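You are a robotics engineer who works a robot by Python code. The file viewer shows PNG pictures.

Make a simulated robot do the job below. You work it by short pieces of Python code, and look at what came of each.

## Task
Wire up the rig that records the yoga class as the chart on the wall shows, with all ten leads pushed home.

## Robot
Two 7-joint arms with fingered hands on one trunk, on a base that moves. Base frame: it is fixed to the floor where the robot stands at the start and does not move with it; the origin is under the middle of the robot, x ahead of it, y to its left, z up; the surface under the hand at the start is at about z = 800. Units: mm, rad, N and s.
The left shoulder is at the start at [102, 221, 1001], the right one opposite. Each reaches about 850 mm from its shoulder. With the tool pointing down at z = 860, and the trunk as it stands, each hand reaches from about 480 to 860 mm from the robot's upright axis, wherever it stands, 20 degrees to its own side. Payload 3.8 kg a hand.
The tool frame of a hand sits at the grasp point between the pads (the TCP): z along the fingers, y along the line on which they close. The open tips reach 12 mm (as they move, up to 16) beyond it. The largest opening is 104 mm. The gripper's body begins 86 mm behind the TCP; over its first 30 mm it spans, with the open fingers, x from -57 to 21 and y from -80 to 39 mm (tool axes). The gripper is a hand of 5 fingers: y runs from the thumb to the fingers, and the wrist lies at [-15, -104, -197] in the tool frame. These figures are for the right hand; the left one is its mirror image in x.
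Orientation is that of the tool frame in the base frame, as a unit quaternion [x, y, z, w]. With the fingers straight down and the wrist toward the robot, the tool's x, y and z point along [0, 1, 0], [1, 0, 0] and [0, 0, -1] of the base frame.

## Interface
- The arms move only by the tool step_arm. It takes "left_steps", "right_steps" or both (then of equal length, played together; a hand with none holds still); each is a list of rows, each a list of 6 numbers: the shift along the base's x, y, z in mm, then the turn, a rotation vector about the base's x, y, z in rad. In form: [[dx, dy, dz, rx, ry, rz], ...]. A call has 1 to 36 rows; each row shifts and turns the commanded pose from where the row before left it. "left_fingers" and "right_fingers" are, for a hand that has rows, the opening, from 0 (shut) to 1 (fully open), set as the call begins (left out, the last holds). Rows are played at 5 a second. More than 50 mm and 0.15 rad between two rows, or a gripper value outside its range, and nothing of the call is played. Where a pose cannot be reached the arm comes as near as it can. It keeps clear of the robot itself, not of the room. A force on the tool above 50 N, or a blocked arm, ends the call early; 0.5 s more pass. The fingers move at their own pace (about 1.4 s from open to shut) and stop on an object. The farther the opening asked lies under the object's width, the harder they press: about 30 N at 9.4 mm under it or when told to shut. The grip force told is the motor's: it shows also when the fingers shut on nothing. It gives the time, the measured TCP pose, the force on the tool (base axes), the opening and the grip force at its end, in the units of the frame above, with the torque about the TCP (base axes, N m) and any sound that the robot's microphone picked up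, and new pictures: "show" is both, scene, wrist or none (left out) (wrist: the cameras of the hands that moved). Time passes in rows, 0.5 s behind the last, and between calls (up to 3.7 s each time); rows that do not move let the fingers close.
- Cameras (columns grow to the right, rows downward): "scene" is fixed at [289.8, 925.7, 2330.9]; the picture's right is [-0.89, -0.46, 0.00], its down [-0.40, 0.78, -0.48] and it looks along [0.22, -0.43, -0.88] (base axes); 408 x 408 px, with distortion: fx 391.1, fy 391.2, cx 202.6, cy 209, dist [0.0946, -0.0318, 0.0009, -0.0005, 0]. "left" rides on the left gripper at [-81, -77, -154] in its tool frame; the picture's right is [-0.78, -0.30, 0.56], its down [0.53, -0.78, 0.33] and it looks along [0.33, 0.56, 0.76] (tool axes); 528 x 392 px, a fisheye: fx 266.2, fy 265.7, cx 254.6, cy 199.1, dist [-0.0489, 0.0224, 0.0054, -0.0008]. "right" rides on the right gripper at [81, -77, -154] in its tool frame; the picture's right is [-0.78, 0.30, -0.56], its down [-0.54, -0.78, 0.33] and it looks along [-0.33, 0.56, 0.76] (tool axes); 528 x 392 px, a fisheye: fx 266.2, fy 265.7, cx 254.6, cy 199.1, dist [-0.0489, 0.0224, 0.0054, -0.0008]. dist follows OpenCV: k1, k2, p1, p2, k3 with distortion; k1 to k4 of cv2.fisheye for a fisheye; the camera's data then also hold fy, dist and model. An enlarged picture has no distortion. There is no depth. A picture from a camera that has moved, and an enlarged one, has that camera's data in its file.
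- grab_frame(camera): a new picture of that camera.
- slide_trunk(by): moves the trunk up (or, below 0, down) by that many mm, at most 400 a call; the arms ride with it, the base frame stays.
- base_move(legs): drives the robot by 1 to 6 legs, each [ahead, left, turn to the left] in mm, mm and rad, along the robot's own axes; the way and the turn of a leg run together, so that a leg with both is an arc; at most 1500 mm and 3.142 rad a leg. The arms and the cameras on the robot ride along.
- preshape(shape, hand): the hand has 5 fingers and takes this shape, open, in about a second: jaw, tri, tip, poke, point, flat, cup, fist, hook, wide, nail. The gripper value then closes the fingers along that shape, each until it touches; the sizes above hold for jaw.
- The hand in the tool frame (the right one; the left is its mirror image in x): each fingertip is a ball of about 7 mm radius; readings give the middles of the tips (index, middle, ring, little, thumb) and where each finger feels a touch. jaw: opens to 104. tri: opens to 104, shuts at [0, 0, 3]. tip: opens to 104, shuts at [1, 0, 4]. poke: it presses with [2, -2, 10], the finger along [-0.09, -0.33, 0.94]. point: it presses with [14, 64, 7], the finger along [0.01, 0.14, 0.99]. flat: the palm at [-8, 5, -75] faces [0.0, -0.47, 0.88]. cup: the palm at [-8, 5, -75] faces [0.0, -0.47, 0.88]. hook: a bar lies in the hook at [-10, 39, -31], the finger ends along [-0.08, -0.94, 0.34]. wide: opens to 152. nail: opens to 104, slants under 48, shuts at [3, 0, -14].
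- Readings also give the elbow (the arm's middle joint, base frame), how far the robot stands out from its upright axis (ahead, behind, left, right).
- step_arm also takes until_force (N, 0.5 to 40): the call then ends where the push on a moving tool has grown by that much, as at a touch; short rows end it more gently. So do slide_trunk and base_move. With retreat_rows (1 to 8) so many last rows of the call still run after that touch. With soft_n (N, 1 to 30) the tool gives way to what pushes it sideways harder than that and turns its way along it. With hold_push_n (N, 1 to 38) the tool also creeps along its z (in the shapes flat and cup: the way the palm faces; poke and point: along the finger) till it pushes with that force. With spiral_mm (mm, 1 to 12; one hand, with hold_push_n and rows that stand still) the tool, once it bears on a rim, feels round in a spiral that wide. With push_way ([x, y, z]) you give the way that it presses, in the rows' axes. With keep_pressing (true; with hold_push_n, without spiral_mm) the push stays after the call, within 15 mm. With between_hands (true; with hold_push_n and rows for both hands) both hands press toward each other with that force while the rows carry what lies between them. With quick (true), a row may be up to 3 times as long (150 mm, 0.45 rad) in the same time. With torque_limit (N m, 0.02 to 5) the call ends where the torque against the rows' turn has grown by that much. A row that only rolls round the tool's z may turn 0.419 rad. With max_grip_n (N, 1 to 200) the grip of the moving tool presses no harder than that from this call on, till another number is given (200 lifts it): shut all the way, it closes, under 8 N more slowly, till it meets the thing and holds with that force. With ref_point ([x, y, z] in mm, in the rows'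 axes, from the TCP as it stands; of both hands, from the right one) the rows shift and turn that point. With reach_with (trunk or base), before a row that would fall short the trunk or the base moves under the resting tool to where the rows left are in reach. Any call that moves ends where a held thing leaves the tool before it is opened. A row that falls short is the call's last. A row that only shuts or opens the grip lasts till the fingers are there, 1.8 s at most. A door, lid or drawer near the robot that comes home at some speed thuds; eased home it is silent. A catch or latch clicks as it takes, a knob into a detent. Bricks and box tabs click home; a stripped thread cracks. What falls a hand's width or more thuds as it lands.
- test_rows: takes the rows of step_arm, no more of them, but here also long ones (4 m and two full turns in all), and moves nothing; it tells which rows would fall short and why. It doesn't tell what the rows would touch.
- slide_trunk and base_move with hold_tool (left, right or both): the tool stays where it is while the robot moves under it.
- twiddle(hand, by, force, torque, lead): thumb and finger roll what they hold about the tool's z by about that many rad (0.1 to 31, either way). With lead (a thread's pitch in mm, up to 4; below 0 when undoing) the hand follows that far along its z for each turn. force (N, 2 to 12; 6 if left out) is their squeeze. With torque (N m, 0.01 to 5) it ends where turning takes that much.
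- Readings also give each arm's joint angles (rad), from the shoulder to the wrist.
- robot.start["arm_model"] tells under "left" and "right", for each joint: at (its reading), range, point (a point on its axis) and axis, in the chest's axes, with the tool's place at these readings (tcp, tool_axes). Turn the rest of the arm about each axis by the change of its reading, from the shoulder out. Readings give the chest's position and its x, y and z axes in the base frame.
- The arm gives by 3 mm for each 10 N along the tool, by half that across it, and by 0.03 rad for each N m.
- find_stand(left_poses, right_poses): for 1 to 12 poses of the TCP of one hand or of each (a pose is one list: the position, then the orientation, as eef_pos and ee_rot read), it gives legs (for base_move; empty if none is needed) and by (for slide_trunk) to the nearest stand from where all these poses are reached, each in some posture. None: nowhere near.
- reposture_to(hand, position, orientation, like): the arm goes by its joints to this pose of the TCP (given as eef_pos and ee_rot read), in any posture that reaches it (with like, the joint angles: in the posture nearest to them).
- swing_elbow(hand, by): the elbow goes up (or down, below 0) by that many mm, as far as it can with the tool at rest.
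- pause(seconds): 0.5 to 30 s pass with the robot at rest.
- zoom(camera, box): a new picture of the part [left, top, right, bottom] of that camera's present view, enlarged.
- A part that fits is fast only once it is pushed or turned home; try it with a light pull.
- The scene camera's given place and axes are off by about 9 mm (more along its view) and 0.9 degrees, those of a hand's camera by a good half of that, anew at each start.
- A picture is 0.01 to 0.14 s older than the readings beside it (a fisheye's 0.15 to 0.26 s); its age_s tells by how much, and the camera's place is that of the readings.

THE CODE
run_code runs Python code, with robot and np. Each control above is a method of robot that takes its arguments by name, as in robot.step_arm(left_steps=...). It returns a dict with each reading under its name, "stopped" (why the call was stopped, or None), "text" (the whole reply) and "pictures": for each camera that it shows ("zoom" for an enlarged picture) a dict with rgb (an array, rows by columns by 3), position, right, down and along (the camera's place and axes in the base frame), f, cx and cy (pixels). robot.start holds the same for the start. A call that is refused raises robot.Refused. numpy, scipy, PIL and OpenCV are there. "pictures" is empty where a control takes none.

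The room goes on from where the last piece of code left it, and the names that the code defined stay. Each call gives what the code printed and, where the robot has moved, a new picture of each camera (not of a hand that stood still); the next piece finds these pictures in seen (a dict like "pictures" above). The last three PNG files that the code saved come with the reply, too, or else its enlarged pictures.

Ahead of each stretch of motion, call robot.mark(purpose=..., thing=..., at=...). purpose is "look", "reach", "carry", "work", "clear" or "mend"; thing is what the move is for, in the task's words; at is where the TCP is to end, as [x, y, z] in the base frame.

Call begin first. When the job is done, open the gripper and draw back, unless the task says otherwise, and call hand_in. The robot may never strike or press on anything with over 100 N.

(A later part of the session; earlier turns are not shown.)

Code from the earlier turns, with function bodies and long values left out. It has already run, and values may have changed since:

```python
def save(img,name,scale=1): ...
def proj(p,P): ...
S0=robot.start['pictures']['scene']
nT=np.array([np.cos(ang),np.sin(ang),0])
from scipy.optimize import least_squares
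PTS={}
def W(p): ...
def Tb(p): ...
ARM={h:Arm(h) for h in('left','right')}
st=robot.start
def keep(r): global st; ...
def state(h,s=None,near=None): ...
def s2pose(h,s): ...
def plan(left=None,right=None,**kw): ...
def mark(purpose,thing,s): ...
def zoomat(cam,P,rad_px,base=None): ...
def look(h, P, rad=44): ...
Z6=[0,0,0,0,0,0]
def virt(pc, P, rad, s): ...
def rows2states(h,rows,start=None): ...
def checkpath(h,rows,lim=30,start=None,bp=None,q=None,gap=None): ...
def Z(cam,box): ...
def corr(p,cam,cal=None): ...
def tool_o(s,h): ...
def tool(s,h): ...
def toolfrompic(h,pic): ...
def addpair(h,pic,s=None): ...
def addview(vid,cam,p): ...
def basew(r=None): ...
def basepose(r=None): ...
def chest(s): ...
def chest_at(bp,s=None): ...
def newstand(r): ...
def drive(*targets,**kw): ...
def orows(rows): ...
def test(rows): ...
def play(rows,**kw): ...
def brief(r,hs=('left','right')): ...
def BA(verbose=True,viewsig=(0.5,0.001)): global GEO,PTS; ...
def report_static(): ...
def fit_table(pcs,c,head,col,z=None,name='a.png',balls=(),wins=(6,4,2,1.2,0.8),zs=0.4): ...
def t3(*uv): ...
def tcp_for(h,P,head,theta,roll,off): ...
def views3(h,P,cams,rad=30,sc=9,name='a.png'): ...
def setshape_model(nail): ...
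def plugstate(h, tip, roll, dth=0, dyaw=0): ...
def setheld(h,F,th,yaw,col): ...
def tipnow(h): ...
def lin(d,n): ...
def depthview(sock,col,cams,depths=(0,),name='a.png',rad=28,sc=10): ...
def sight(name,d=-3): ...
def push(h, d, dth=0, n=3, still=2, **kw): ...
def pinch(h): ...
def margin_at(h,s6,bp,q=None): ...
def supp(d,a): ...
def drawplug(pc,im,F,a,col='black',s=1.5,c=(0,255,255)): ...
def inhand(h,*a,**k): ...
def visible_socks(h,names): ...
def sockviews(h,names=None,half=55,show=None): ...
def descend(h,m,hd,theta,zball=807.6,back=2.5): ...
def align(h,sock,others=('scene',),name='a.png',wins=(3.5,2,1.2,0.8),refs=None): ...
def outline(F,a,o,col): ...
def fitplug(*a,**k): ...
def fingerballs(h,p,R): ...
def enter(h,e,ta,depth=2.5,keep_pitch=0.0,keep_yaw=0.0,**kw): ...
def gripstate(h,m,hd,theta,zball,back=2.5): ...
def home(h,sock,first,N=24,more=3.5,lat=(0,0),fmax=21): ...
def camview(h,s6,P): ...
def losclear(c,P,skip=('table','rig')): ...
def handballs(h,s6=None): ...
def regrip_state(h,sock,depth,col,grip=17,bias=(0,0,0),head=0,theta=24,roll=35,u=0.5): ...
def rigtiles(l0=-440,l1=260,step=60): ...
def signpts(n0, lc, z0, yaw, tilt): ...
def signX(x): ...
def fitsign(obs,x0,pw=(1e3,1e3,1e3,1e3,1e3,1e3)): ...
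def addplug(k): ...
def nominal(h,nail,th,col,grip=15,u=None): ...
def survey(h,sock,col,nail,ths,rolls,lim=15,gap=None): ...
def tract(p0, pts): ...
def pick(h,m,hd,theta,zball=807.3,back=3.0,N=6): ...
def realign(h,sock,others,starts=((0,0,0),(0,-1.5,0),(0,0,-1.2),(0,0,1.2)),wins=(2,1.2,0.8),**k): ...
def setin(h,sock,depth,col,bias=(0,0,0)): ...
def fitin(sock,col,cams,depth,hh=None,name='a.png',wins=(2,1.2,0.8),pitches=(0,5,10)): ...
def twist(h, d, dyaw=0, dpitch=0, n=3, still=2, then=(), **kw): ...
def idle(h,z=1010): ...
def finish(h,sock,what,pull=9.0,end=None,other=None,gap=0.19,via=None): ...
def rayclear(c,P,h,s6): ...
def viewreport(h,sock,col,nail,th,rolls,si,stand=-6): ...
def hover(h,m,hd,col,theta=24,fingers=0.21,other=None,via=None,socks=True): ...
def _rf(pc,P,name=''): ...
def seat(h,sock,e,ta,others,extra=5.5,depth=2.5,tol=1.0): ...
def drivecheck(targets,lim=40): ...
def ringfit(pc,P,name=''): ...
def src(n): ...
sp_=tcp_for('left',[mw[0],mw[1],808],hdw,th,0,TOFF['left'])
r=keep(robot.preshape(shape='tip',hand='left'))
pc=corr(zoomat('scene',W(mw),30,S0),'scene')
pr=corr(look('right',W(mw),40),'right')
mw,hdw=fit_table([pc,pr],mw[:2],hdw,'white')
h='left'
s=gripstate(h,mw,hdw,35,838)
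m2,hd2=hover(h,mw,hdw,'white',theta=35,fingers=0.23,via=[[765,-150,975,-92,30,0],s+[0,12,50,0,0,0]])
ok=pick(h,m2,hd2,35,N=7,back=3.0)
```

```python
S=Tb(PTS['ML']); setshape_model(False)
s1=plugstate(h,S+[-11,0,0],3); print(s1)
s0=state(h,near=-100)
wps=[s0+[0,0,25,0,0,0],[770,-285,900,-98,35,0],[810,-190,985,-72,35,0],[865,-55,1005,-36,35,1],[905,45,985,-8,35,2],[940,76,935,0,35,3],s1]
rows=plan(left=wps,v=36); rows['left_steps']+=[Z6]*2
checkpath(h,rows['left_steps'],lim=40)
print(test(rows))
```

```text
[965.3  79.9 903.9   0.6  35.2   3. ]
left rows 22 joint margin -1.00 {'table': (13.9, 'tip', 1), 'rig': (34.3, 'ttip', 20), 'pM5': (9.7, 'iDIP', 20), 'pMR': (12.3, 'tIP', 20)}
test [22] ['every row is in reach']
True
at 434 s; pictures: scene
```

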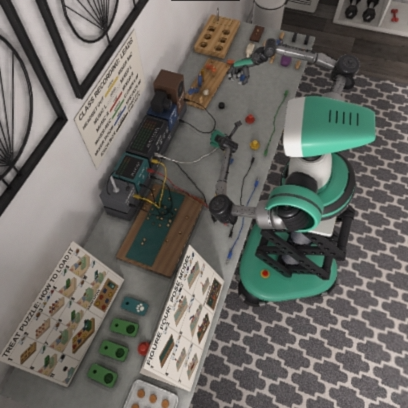

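```python
def rowq(h,rows):
    cp,cR=chest(st); q=np.array(st[h+'_joint angles'])
    for i,s in enumerate(rows2states(h,rows)):
        p,R=s2pose(h,s); q,e,m,P=ARM[h].ik(cR.T@(p-cp),cR.T@R,q,25,0.02)
        print(i+1,s.round(),'e %.1f m %.2f'%(e,m),np.round(q,2).tolist(),Tb(cp+cR@P[3]).round())
rowq(h,rows['left_steps'])
print([j['range'] for j in robot.start['arm_model']['left']['joints']] if 'joints' in robot.start['arm_model']['left'] else robot.start['arm_model']['left'].keys())
```

```text
1 [ 760. -316.  824. -106.   35.    0.] e 0.0 m 0.47 [1.24, 0.07, -1.42, 1.52, 0.59, -0.9, 1.48] [612. 152. 969.]
2 [ 761. -312.  858. -105.   35.    0.] e 0.0 m 0.47 [1.25, 0.07, -1.36, 1.57, 0.61, -0.99, 1.47] [616. 154. 975.]
3 [ 767. -294.  887. -100.   35.    0.] e 0.0 m 0.51 [1.26, 0.1, -1.3, 1.66, 0.58, -1.1, 1.53] [617. 164. 977.]
4 [ 774. -274.  914.  -95.   35.    0.] e 0.0 m 0.53 [1.27, 0.13, -1.24, 1.73, 0.56, -1.21, 1.59] [619. 172. 981.]
5 [ 783. -253.  940.  -89.   35.    0.] e 0.0 m 0.55 [1.28, 0.15, -1.19, 1.79, 0.53, -1.33, 1.66] [621. 178. 987.]
6 [ 793. -229.  962.  -83.   35.    0.] e 0.0 m 0.57 [1.31, 0.17, -1.15, 1.83, 0.52, -1.44, 1.73] [624. 184. 994.]
7 [ 805. -202.  980.  -75.   35.    0.] e 0.0 m 0.46 [1.33, 0.19, -1.13, 1.87, 0.5, -1.55, 1.81] [ 627.  192. 1003.]
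8 [ 817. -174.  989.  -68.   35.    0.] e 0.0 m 0.37 [1.36, 0.22, -1.12, 1.89, 0.48, -1.64, 1.9] [ 629.  201. 1009.]
9 [ 828. -145.  995.  -60.   35.    0.] e 0.0 m 0.29 [1.38, 0.26, -1.12, 1.9, 0.47, -1.72, 1.99] [ 630.  210. 1017.]
10 [ 840. -116. 1000.  -52.   35.    0.] e 0.0 m 0.22 [1.41, 0.29, -1.13, 1.9, 0.48, -1.79, 2.07] [ 631.  219. 1026.]
11 [ 852.  -87. 1004.  -45.   35.    1.] e 0.0 m 0.15 [1.45, 0.32, -1.14, 1.89, 0.49, -1.85, 2.16] [ 632.  229. 1037.]
12 [ 863.  -59. 1005.  -37.   35.    1.] e 0.0 m 0.11 [1.5, 0.36, -1.17, 1.87, 0.52, -1.9, 2.26] [ 633.  238. 1049.]
13 [ 874.  -31. 1004.  -29.   35.    1.] e 0.0 m 0.06 [1.54, 0.39, -1.22, 1.83, 0.55, -1.94, 2.36] [ 633.  246. 1061.]
14 [ 883.   -4. 1000.  -22.   35.    1.] e 0.0 m 0.03 [1.59, 0.41, -1.27, 1.8, 0.59, -1.98, 2.46] [ 633.  253. 1073.]
15 [893.  23. 993. -14.  35.   2.] e 0.0 m 0.01 [1.63, 0.43, -1.32, 1.75, 0.64, -2.0, 2.56] [ 632.  258. 1083.]
16 [909.  50. 982.  -7.  35.   2.] e 0.0 m 0.01 [1.65, 0.44, -1.37, 1.66, 0.66, -2.0, 2.63] [ 632.  260. 1086.]
17 [925.  68. 958.  -2.  35.   3.] e 0.0 m 0.04 [1.61, 0.43, -1.38, 1.58, 0.63, -1.97, 2.67] [ 631.  257. 1076.]
18 [944.  77. 930.   0.  35.   3.] e 0.0 m 0.09 [1.55, 0.4, -1.36, 1.48, 0.57, -1.92, 2.66] [ 631.  250. 1059.]
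19 [960.  80. 910.   1.  35.   3.] e 0.0 m 0.14 [1.49, 0.37, -1.32, 1.39, 0.48, -1.87, 2.62] [ 631.  239. 1042.]
20 [965.  80. 904.   1.  35.   3.] e 0.0 m 0.14 [1.44, 0.34, -1.26, 1.36, 0.41, -1.86, 2.58] [ 629.  233. 1030.]
21 [965.  80. 904.   1.  35.   3.] e 0.0 m 0.13 [1.39, 0.33, -1.2, 1.36, 0.35, -1.88, 2.54] [ 627.  229. 1020.]
22 [965.  80. 904.   1.  35.   3.] e 0.0 m 0.12 [1.35, 0.31, -1.14, 1.36, 0.29, -1.89, 2.51] [ 624.  225. 1010.]
dict_keys(['at', 'range', 'point', 'axis', 'slides', 'tcp', 'tool_axes'])
at 434 s; pictures: none, as the robot has not moved
```

```python
wps=[s0+[0,0,25,0,0,0],[770,-285,900,-98,33,0],[815,-190,975,-72,28,0],[872,-55,990,-36,24,1],[912,45,970,-8,26,2],[942,76,930,0,32,3],s1]
rows=plan(left=wps,v=36); rows['left_steps']+=[Z6]*2
checkpath(h,rows['left_steps'],lim=40)
if test(rows):
    mark('carry','white lead to music L',s1)
    r=play(rows)
    e,ta=align(h,'ML',('scene','right'))
```

```text
left rows 21 joint margin -1.00 {'table': (14.2, 'tip', 1), 'rig': (34.3, 'ttip', 19), 'pM5': (9.7, 'iDIP', 19), 'pMR': (12.3, 'tIP', 19)}
test [21] ['every row is in reach']
t=438.4 stopped=None base=[288.3 -59.9  -0.5]
 left [964.   80.1 903.7   0.6  35.2   3. ] F=[ 0.   0.2 -0.3] gap=5.0 grip=3.2 q=[1.57, 0.37, -1.48, 1.36, 0.61, -1.79, 2.7]
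 left_touch: [[-0.4, 4.7, 4.5], None, None, None, [-0.8, -8.2, 4.9]]
fit score [43, 42, 42, 42] sd [0.11, 0.13, 0.25] ang [0.3, 0.6] offs [-0.1  0.  -0.4 -0.1  0.1  0.1]
rings [('left', 0.94, [-0.3, -0.1, -0.1]), ('scene', 0.96, [-1.5, -0.5, -0.3]), ('right', 0.95, [-0.5, -0.1, -0.7])]
tip - socket [-10.8   1.5  -4. ] yaw 0.4 pitch 2.2 | theta in hand 33.0 grip from front 15.9 off pinch [2.5 0.4 3.8] | by readings [-11.7   1.6  -2.7]
at 439 s; pictures: scene, left, a.png
```

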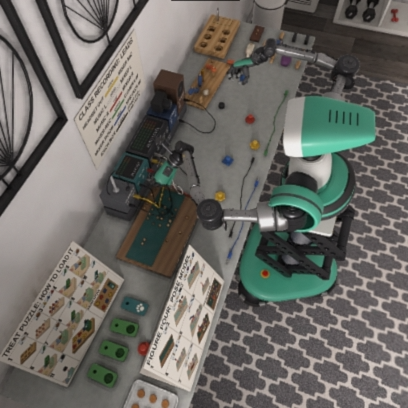

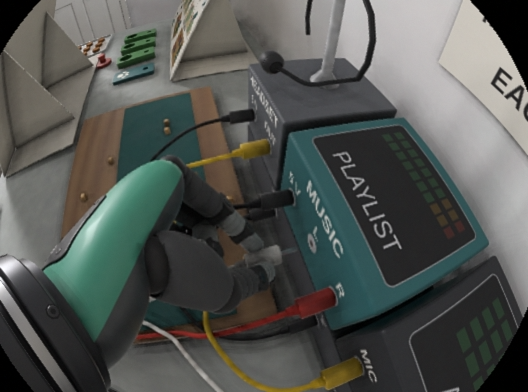

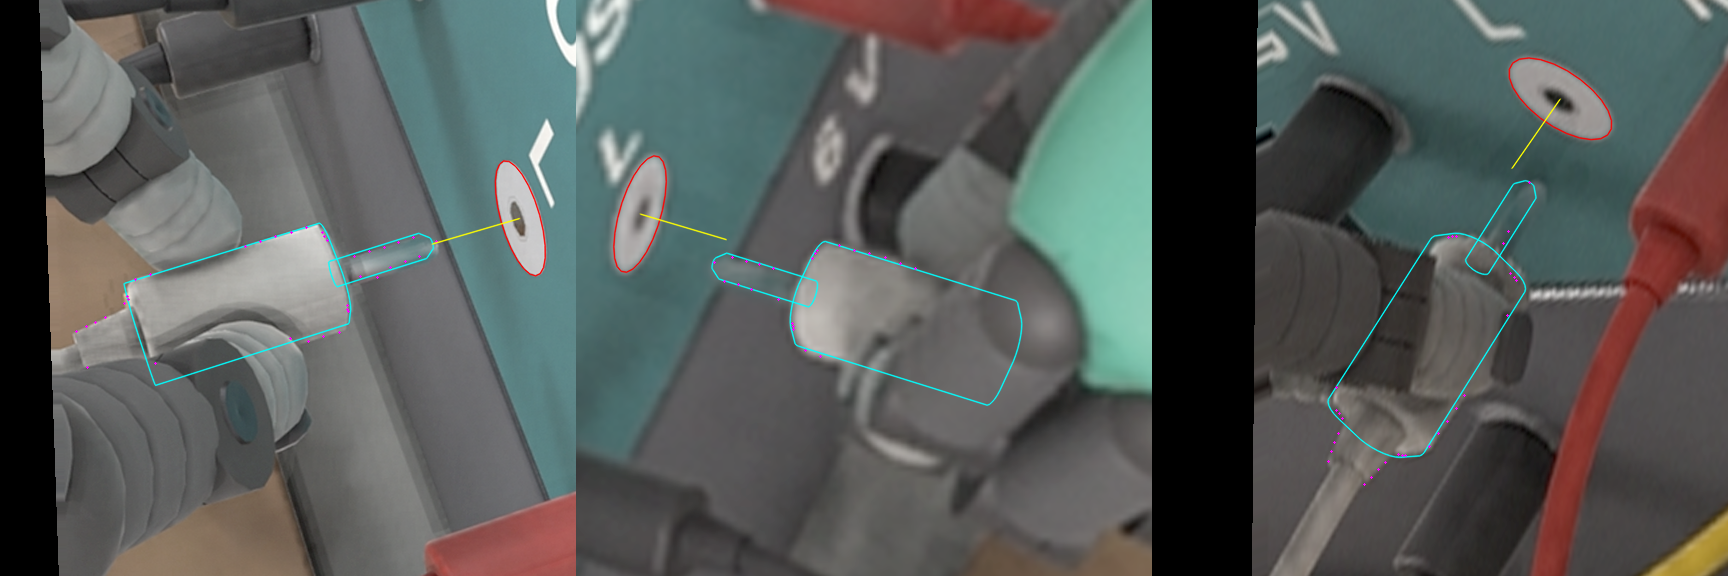

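```python
mark('work','white plug into music L',s1+[24,0,3,0,0,0])
r=enter(h,e+[0,-0.3,0],ta,-3.5,keep_pitch=1.0)
e,ta=realign(h,'ML',('scene','right'))
```

```text
t=440.0 stopped=None base=[288.3 -59.9  -0.5]
 left [971.5  77.2 907.6   0.2  34.    2.8] F=[ 0. -0.  0.] gap=5.0 grip=3.2 q=[1.59, 0.34, -1.47, 1.3, 0.62, -1.78, 2.66]
 left_touch: [[-1.3, 4.7, 4.9], None, None, None, [-0.6, -8.2, 5.1]]
fit score [44, 43, 43, 43] sd [0.11, 0.14, 0.24] ang [0.4, 0.6] offs [-0.  -0.  -0.2 -0.1  0.1  0.1]
rings [('left', 0.86, [-1.2, -0.4, -0.5]), ('scene', 0.94, [-1.6, -0.4, -0.4]), ('right', 0.91, [-0.4, -0.1, -0.6])]
tip - socket [-3.5 -0.6  0.1] yaw 0.5 pitch 1.2 | theta in hand 32.6 grip from front 15.8 off pinch [2.5 0.5 3.9] | by readings [-4.4 -1.3  0.6]
at 440 s; pictures: scene, left, a.png
```

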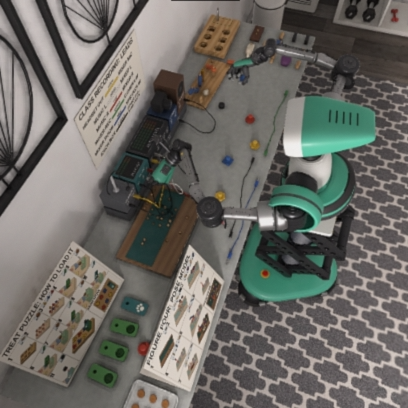

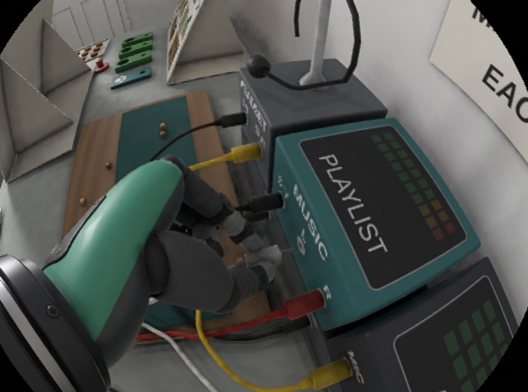

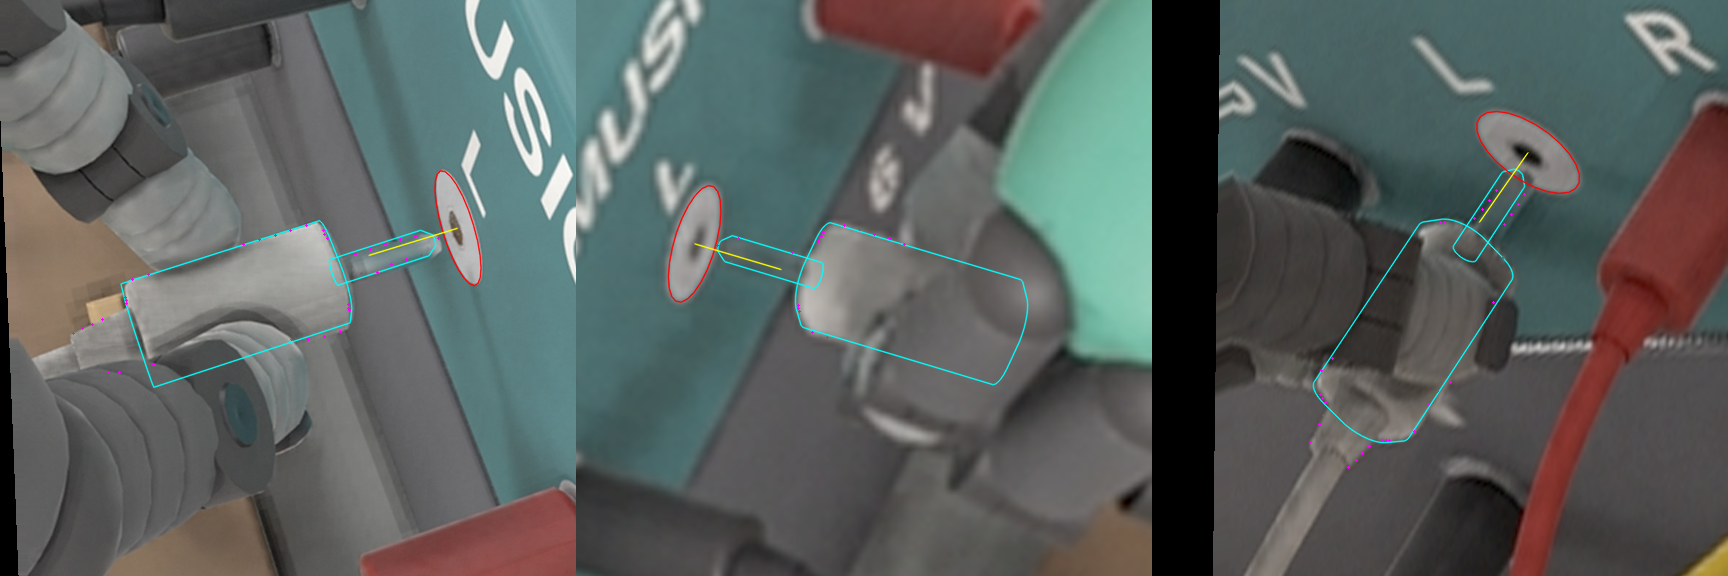

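```python
def tipviews(h,sock,cams,rad=12,sc=24,d=-4,name='a.png'):
    P=PTS[sock]+d*nT; ims=[]; out=[]
    for c in cams:
        pc=corr(zoomat('scene',P,34,S0) if c=='scene' else look(c,P,44),c)
        rf=ringfit(pc,PTS[sock]); out.append((pc,rf))
        vp=virt(pc,P,rad,sc); im=vp['rgb'].astype(float); lo,hi=np.percentile(im,[1,99]); im=(255*np.clip((im-lo)/(hi-lo),0,1)**0.8).astype(np.uint8).copy()
        ims.append(im); out[-1]=(pc,rf,vp)
    save(np.hstack(ims),name); return out
o=tipviews(h,'ML',('left','scene','right'))
for x in o: print(type(x[1]), x[1] if not isinstance(x[1],dict) else list(x[1].keys()) ) if not isinstance(x[1],tuple) else print([type(y) for y in x[1]])
```

```text
[<class 'numpy.ndarray'>, <class 'float'>]
[<class 'numpy.ndarray'>, <class 'float'>]
[<class 'numpy.ndarray'>, <class 'float'>]
at 440 s; pictures: a.png
```

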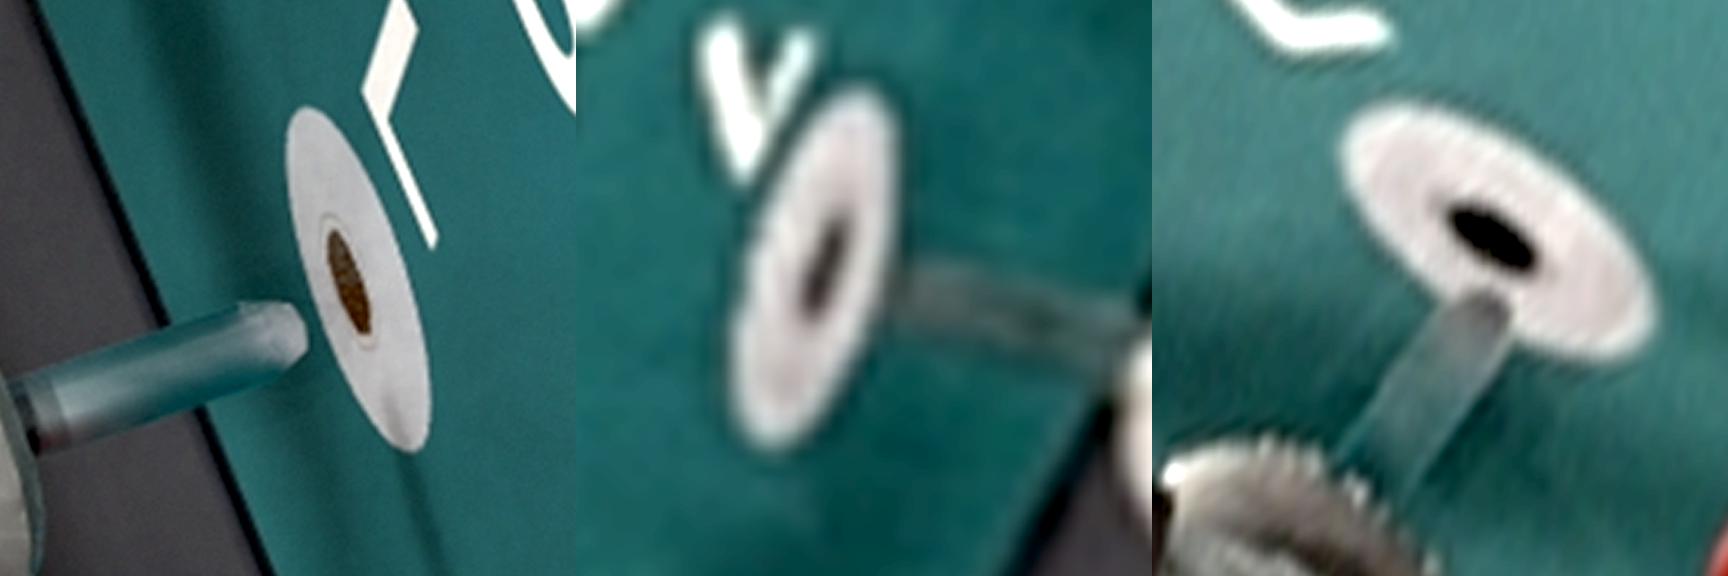

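```python
def tipdiff(o,sock,pairs):
    S=PTS[sock]
    def f(e): return np.concatenate([(proj(x[2],S+W(e))[0]-proj(x[2],S)[0]-(np.array(t)-np.array(hh)))/24 for x,(hh,t) in zip(o,pairs) if hh is not None])
    r=least_squares(f,np.zeros(3)); print('tip - socket',r.x.round(2),'res',r.fun.round(2)); return r.x
e2=tipdiff(o,'ML',[((348,281),(303,327)),((249,266),(321,283)),((339,236),(345,293))])
```

```text
tip - socket [-2.4 -1.  -1.3] res [-0.1  0.1 -0.3 -0.1 -0.1  0.2]
at 440 s; pictures: none, as the robot has not moved
```

```python
r=play({'left_steps':lin([0.3,0.9,1.15],1)+[Z6]+lin([5.4,0,0],3)+[Z6]*2})
o=tipviews(h,'ML',('left','scene','right'),rad=16,sc=18,d=-7,name='b.png')
e,ta=realign(h,'ML',('scene','right'))
```

```text
t=441.5 stopped=None base=[288.3 -59.9  -0.5]
 left [976.6  79.2 907.8   0.2  34.    2.8] F=[-0.6  0.3 -0.3] gap=4.5 grip=3.1 q=[1.59, 0.33, -1.47, 1.27, 0.62, -1.77, 2.64]
 left_touch: [[-0.9, 4.5, 5.6], None, None, None, [0.1, -7.4, 5.1]]
fit score [39, 39, 39, 39] sd [0.11, 0.13, 0.23] ang [0.3, 0.5] offs [-0.  -0.  -0.1 -0.   0.   0.1]
rings [('left', 0.76, [-1.1, -0.5, -0.4]), ('scene', 0.89, [-1.6, -0.6, -0.4]), ('right', 0.86, [-0.2, -0.3, -0.8])]
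tip - socket [1.3 0.1 0.6] yaw -1.3 pitch 1.3 | theta in hand 32.7 grip from front 15.3 off pinch [2.5 1.  3.9] | by readings [0.  0.1 0.4]
at 442 s; pictures: scene, left, b.png, a.png
```

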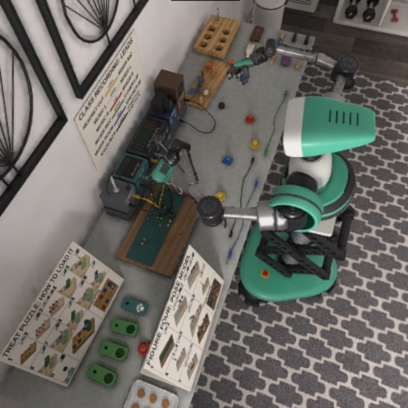

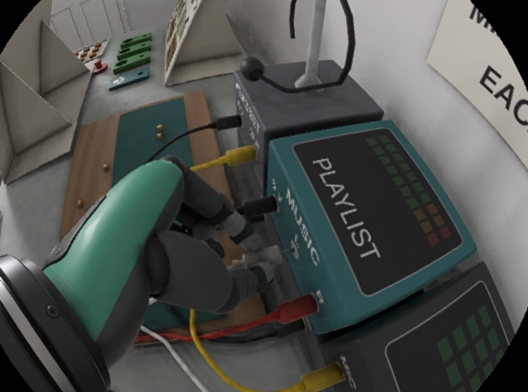

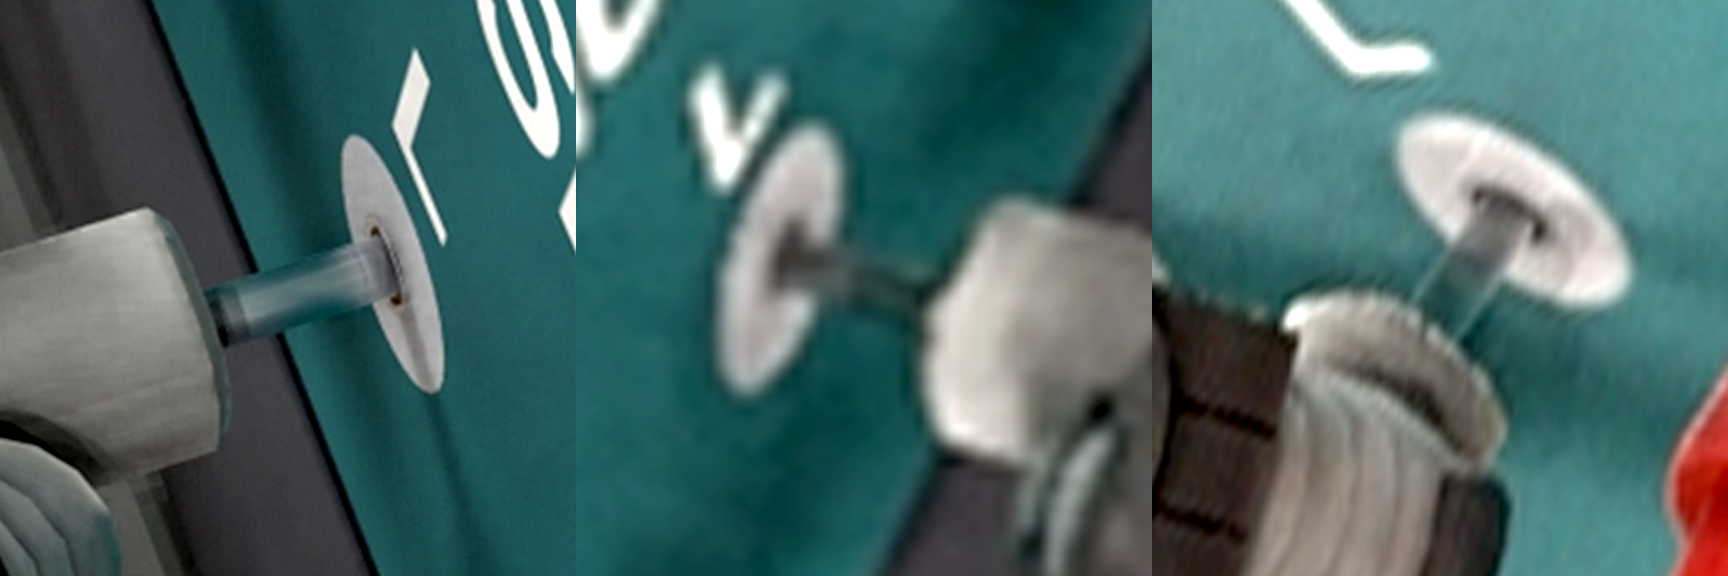

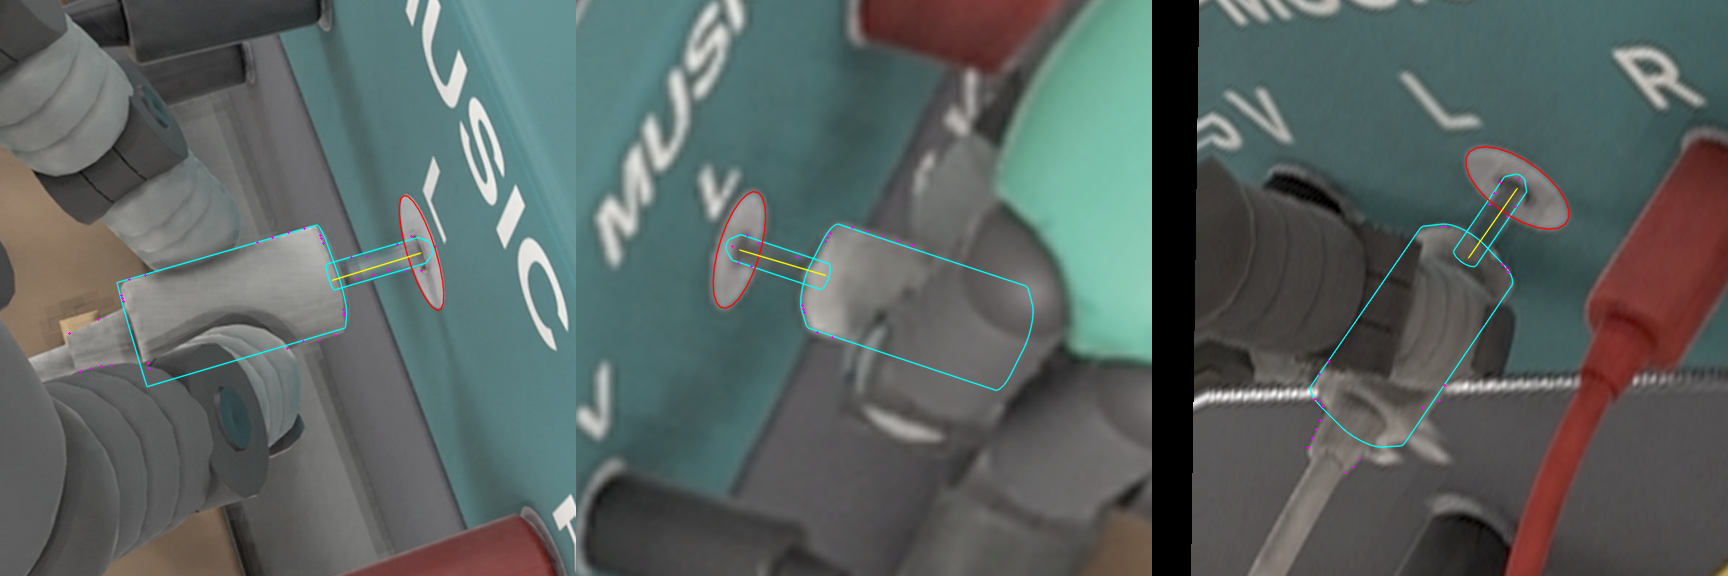

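```python
r=play({'left_steps':lin([5,-0.3,-0.5],3)+[Z6]*2})
o=tipviews(h,'ML',('left','scene','right'),rad=16,sc=18,d=-7,name='b.png')
e,ta=realign(h,'ML',('scene','right'))
```

```text
t=442.9 stopped=None base=[288.3 -59.9  -0.5]
 left [979.8  78.4 907.6   0.2  33.7   2.8] F=[-3.9  0.5  0.2] gap=3.6 grip=7.0 q=[1.59, 0.32, -1.46, 1.25, 0.62, -1.76, 2.64]
 left_touch: [[-0.7, 4.6, 4.4], None, None, None, [-0.1, -8.1, 4.4]]
fit score [44, 43, 43, 43] sd [0.11, 0.13, 0.22] ang [0.3, 0.5] offs [-0.1 -0.  -0.1 -0.1  0.1 -0. ]
rings [('left', 0.73, [0.0, 0.1, 0.0]), ('scene', 0.88, [-1.6, -0.6, -0.3]), ('right', 0.82, [1.0, -0.0, 1.0])]
tip - socket [3.5 0.  0.4] yaw -0.6 pitch 1.2 | theta in hand 32.7 grip from front 14.7 off pinch [1.9 0.2 2.9] | by readings [ 2.  -0.6  0.5]
at 443 s; pictures: scene, left, b.png, a.png
```

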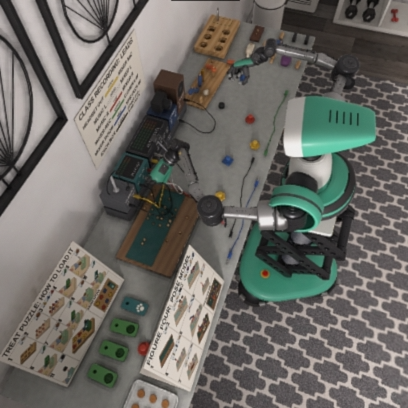

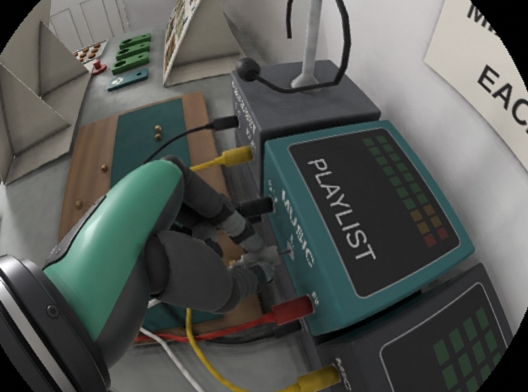

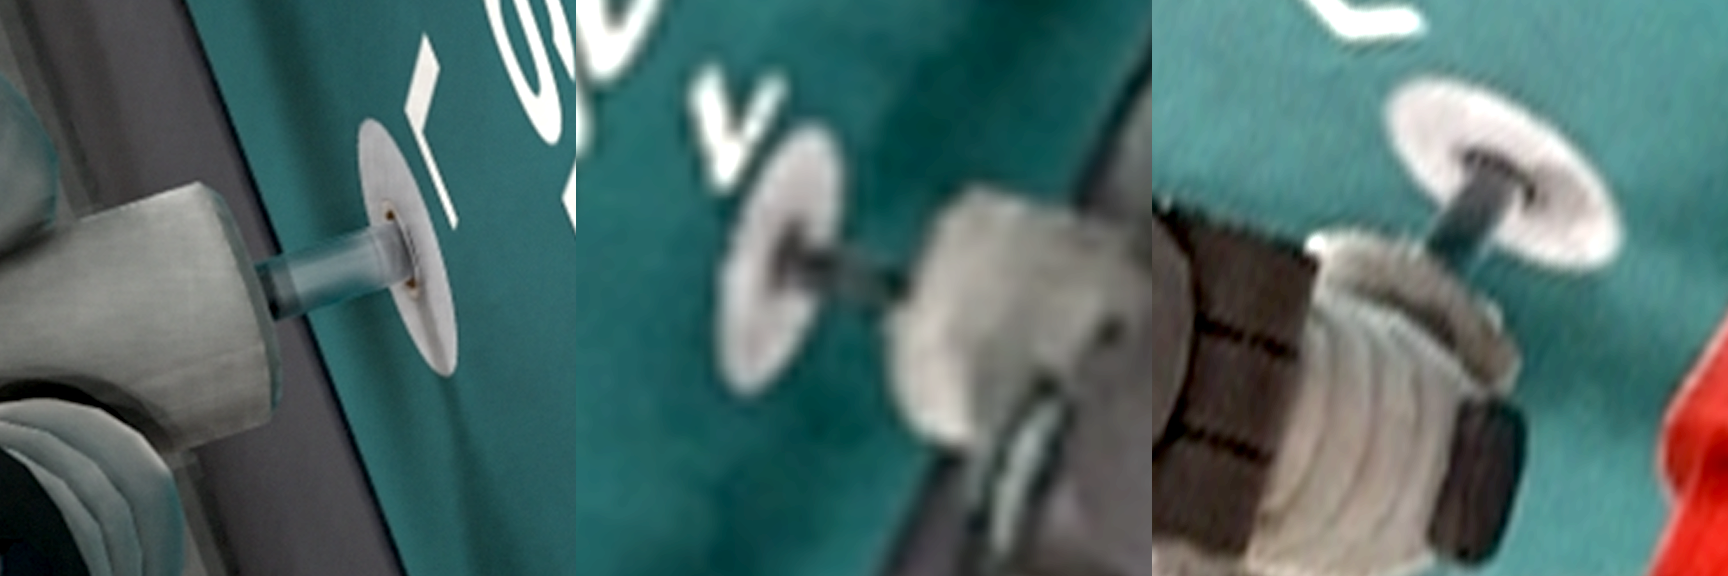

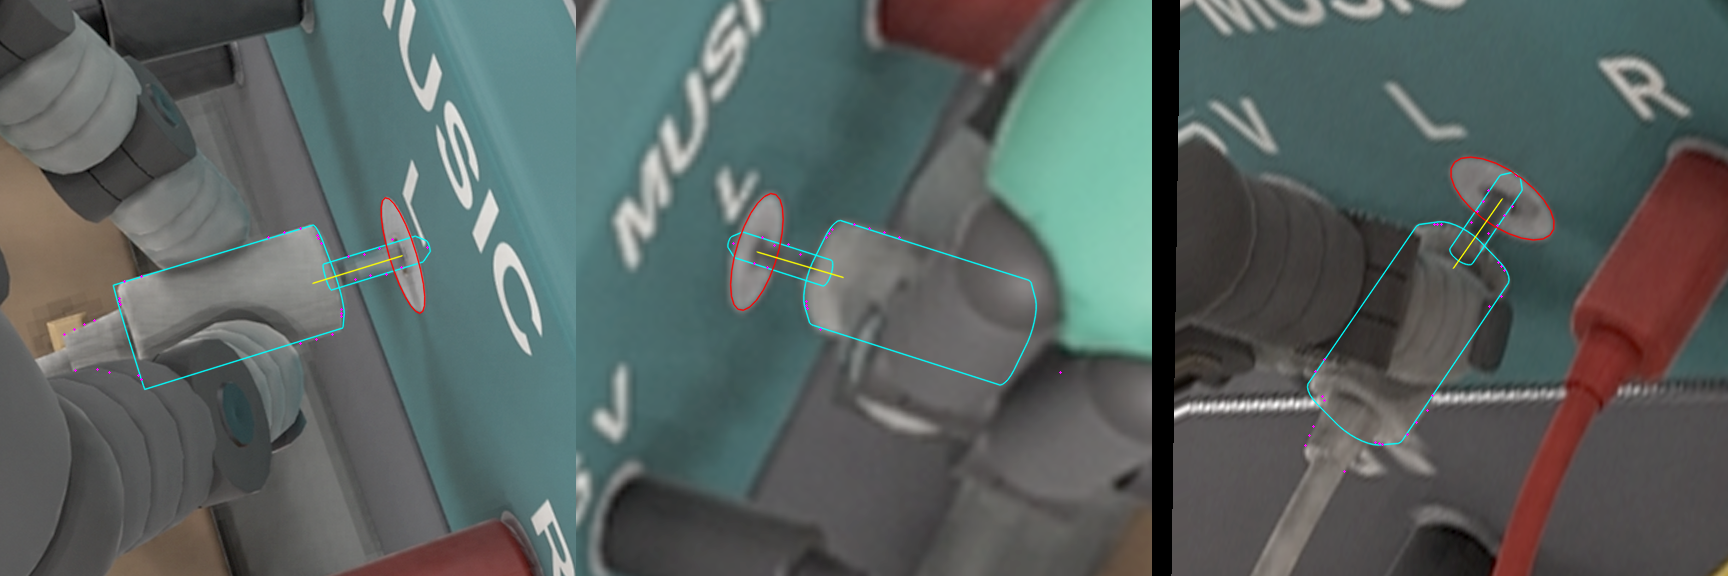

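```python
S=Tb(PTS['ML']); print(pinch(h)-S)
r=play({'left_steps':[Z6]*2+lin([-3.2,0,-4.6],2)+[Z6]*2},left_fingers=0.17)
print(pinch(h)-S)
fitin('ML','white',('left','scene','right'),3.7,hh='left')
```

```text
[-26.1  -0.4   3.4]
t=445.8 stopped=None base=[288.3 -59.9  -0.5]
 left [978.9  78.3 902.7   0.2  34.    2.8] F=[-0.  -0.  -0.1] gap=18.0 grip=0.0 q=[1.58, 0.33, -1.46, 1.26, 0.61, -1.76, 2.64]
[-28.3   0.6  -1.4]
fit score [56, 56, 55, 55] sd [0.2, 0.2, 0.23] ang [0.3, 0.5] offs [-0.4 -0.2 -0.3 -0.2  0.2  0.1]
[('left', 0.73, [-1.3, -1.0, -0.7]), ('scene', 0.88, [-1.5, -0.5, -0.3]), ('right', 0.81, [-0.3, -0.9, -1.9])] depth 3.2 of 13.4 yaw 2.0 pitch 4.4
pinch is 16.8 from the front; axis - pinch [ 0.2 -2.4 -1.2] in tool [ 0.6 -2.3  1.2]
at 446 s; pictures: scene, left, a.png
```

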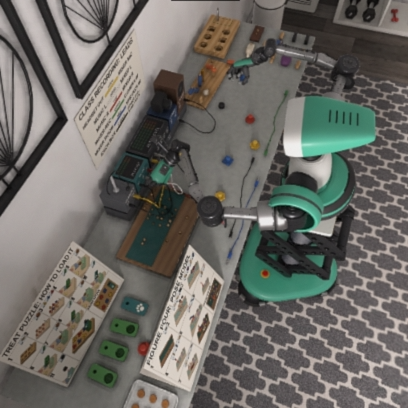

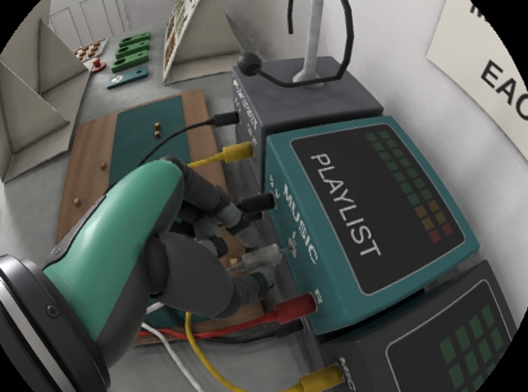

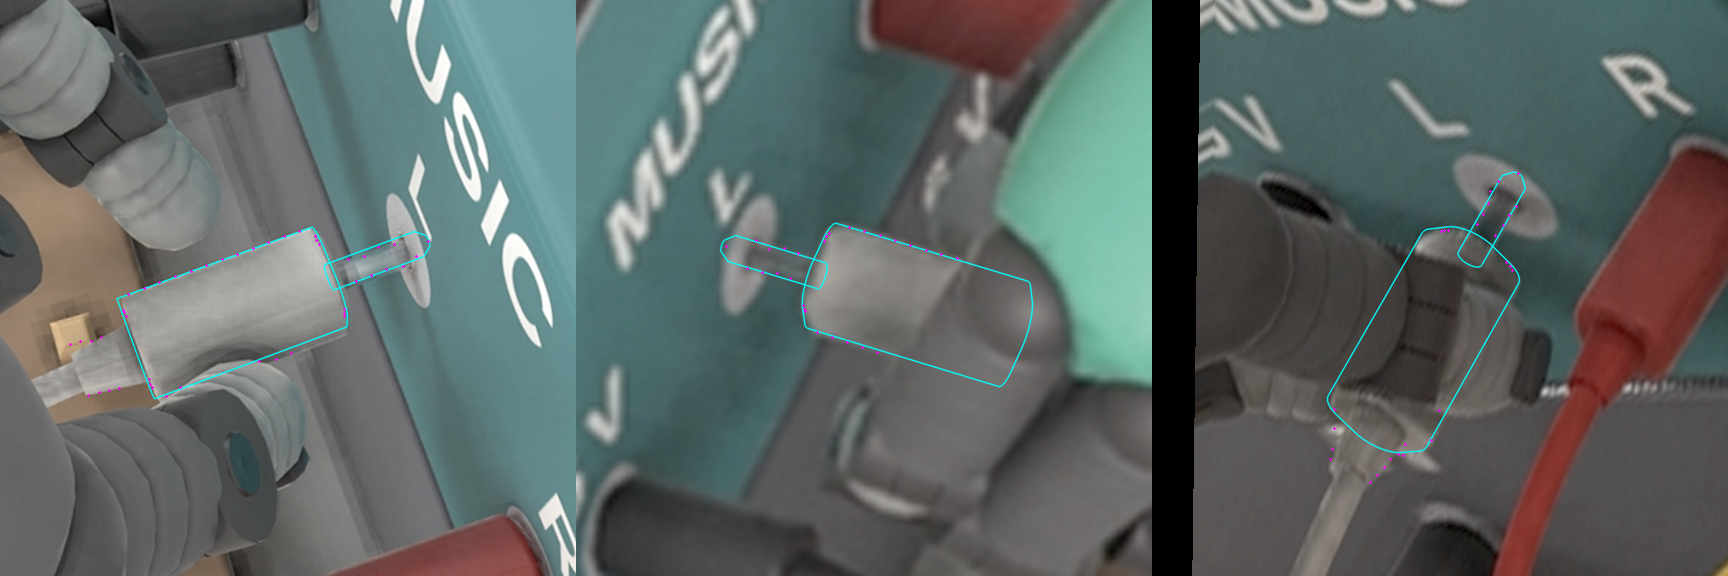

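```python
r=play({'left_steps':lin([-0.5,-0.5,-1.5],1)+[Z6]*3},left_fingers=0.0,max_grip_n=14)
print(pinch(h)-S)
fitin('ML','white',('left','scene','right'),3.4,hh='left',yaw=1)
```

```text
t=447.1 stopped=None base=[288.3 -59.9  -0.5]
 left [978.1  78.6 901.3   0.2  34.    2.8] F=[-0.  -0.4  0.4] gap=9.8 grip=13.9 q=[1.57, 0.33, -1.46, 1.26, 0.6, -1.76, 2.64]
 left_touch: [[-0.9, 5.6, 2.4], None, None, None, [0.1, -7.0, 3.3]]
[-28.6   0.5  -2.3]
fit score [52, 52, 52, 52] sd [0.2, 0.2, 0.24] ang [0.3, 0.5] offs [-0.4  0.  -0.2  0.   0.3 -0.1]
[('left', 0.75, [-0.8, -1.5, -0.8]), ('scene', 0.89, [-1.5, -0.5, -0.3]), ('right', 0.83, [-0.4, -0.7, -1.7])] depth 2.8 of 13.4 yaw -1.0 pitch 6.2
pinch is 17.2 from the front; axis - pinch [ 0.1 -1.5 -1.5] in tool [ 0.8 -1.5  1.4]
at 447 s; pictures: scene, left, a.png
```

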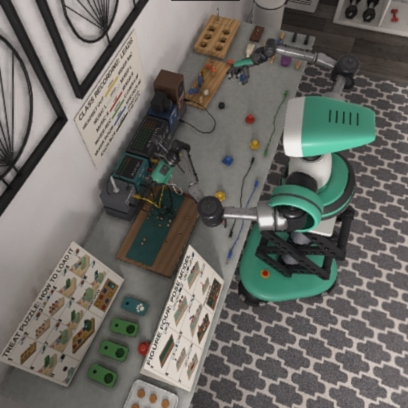

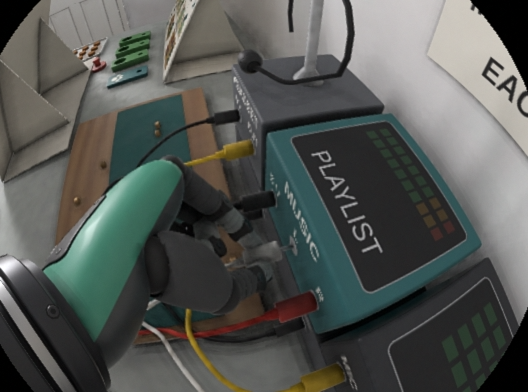

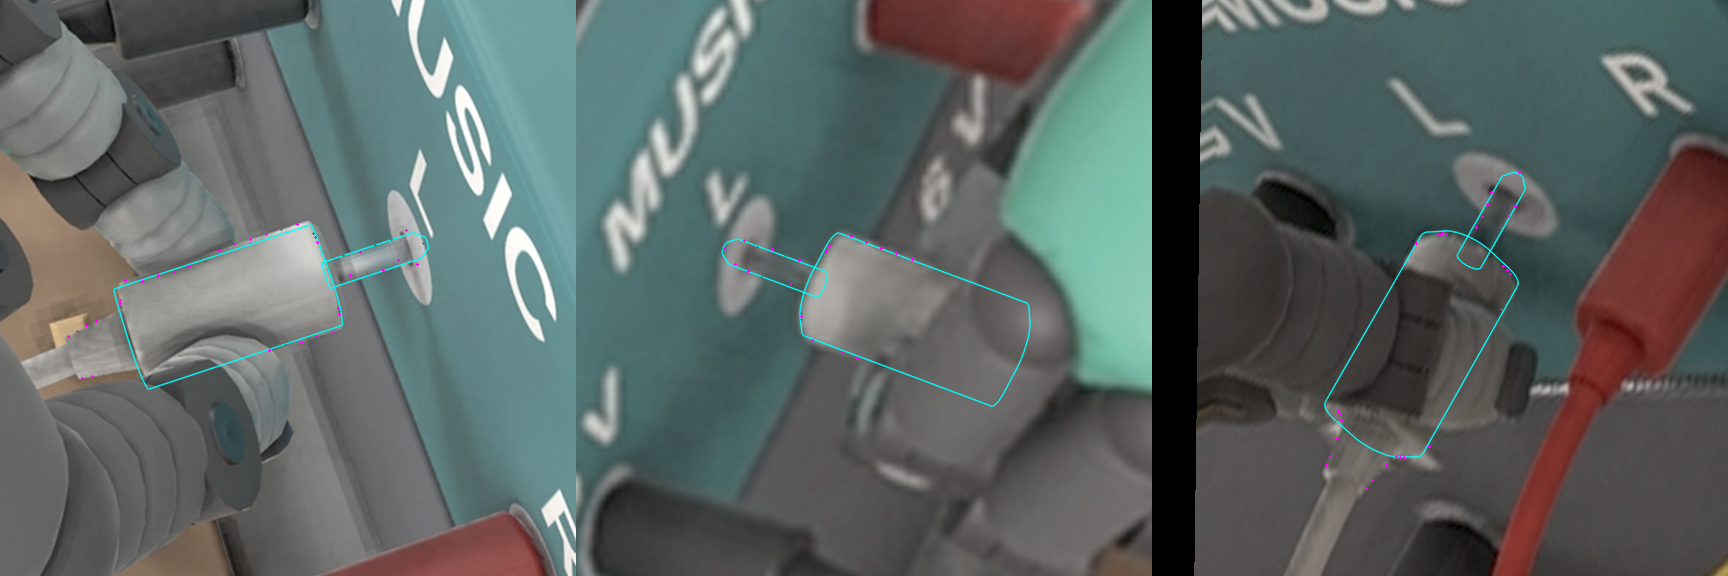

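```python
r=twist(h,[2.0,-0.3,3.1],dyaw=0,dpitch=-5.5,n=3)
print(pinch(h)-S)
fitin('ML','white',('left','scene','right'),4,hh='left',pitches=(0,3,6))
```

```text
t=448.2 stopped=None base=[288.3 -59.9  -0.5]
 left [979.2  78.  905.9   0.7  28.3   2.6] F=[-3.2  0.5 -0.5] gap=9.5 grip=14.1 q=[1.6, 0.28, -1.44, 1.16, 0.66, -1.79, 2.54]
 left_touch: [[-0.8, 7.1, 3.7], None, None, None, [0.8, -5.9, 3.0]]
[-27.9   0.7   1.9]
fit score [47, 47, 46, 46] sd [0.2, 0.2, 0.24] ang [0.3, 0.5] offs [-0.4 -0.1 -0.2  0.1  0.2 -0.1]
[('left', 0.8, [-0.2, -0.3, -0.1]), ('scene', 0.88, [-1.5, -0.5, -0.3]), ('right', 0.85, [-0.4, -0.8, -1.9])] depth 3.0 of 13.4 yaw -0.3 pitch -1.7
pinch is 17.3 from the front; axis - pinch [-0.  -0.6 -1.2] in tool [ 0.6 -0.5  1. ]
at 448 s; pictures: scene, left, a.png
```

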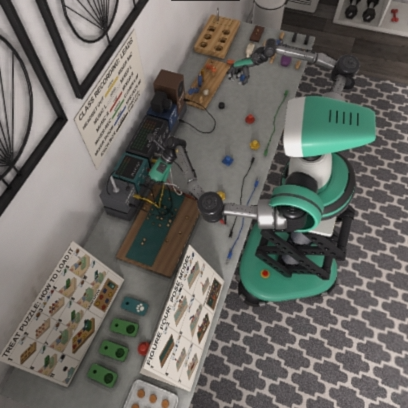

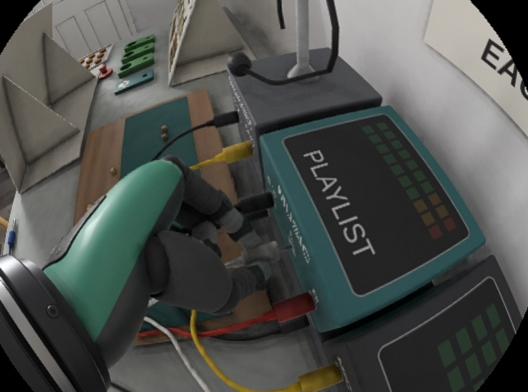

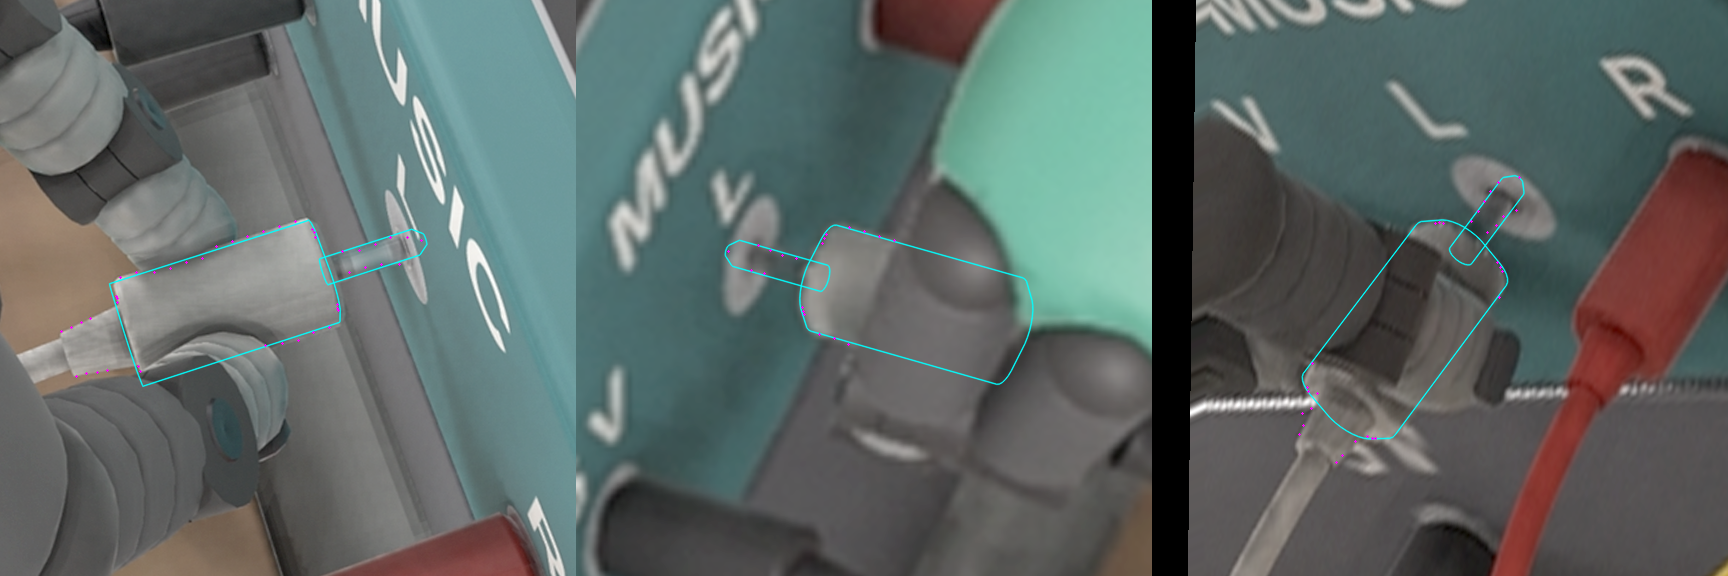

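```python
snap=home(h,'ML',13.4-3.0+4.8,N=24,lat=(0,-1.0))
views3(h,PTS['ML']-10*nT,('left','scene','right'))
```

```text
t=450.1 stopped=None base=[288.4 -59.9  -0.5]
 left [991.7  75.7 903.6   0.6  28.1   2.7] F=[-8.5  0.1  0.3] gap=7.0 grip=23.9 q=[1.6, 0.23, -1.44, 1.06, 0.66, -1.75, 2.51]
 left_touch: [[-1.1, 8.1, 2.3], None, None, None, [2.0, -3.9, 2.8]]
 heard: snap
pinch-S [-16.4  -1.9  -0.1] snap True
at 450 s; pictures: scene, left, a.png
```

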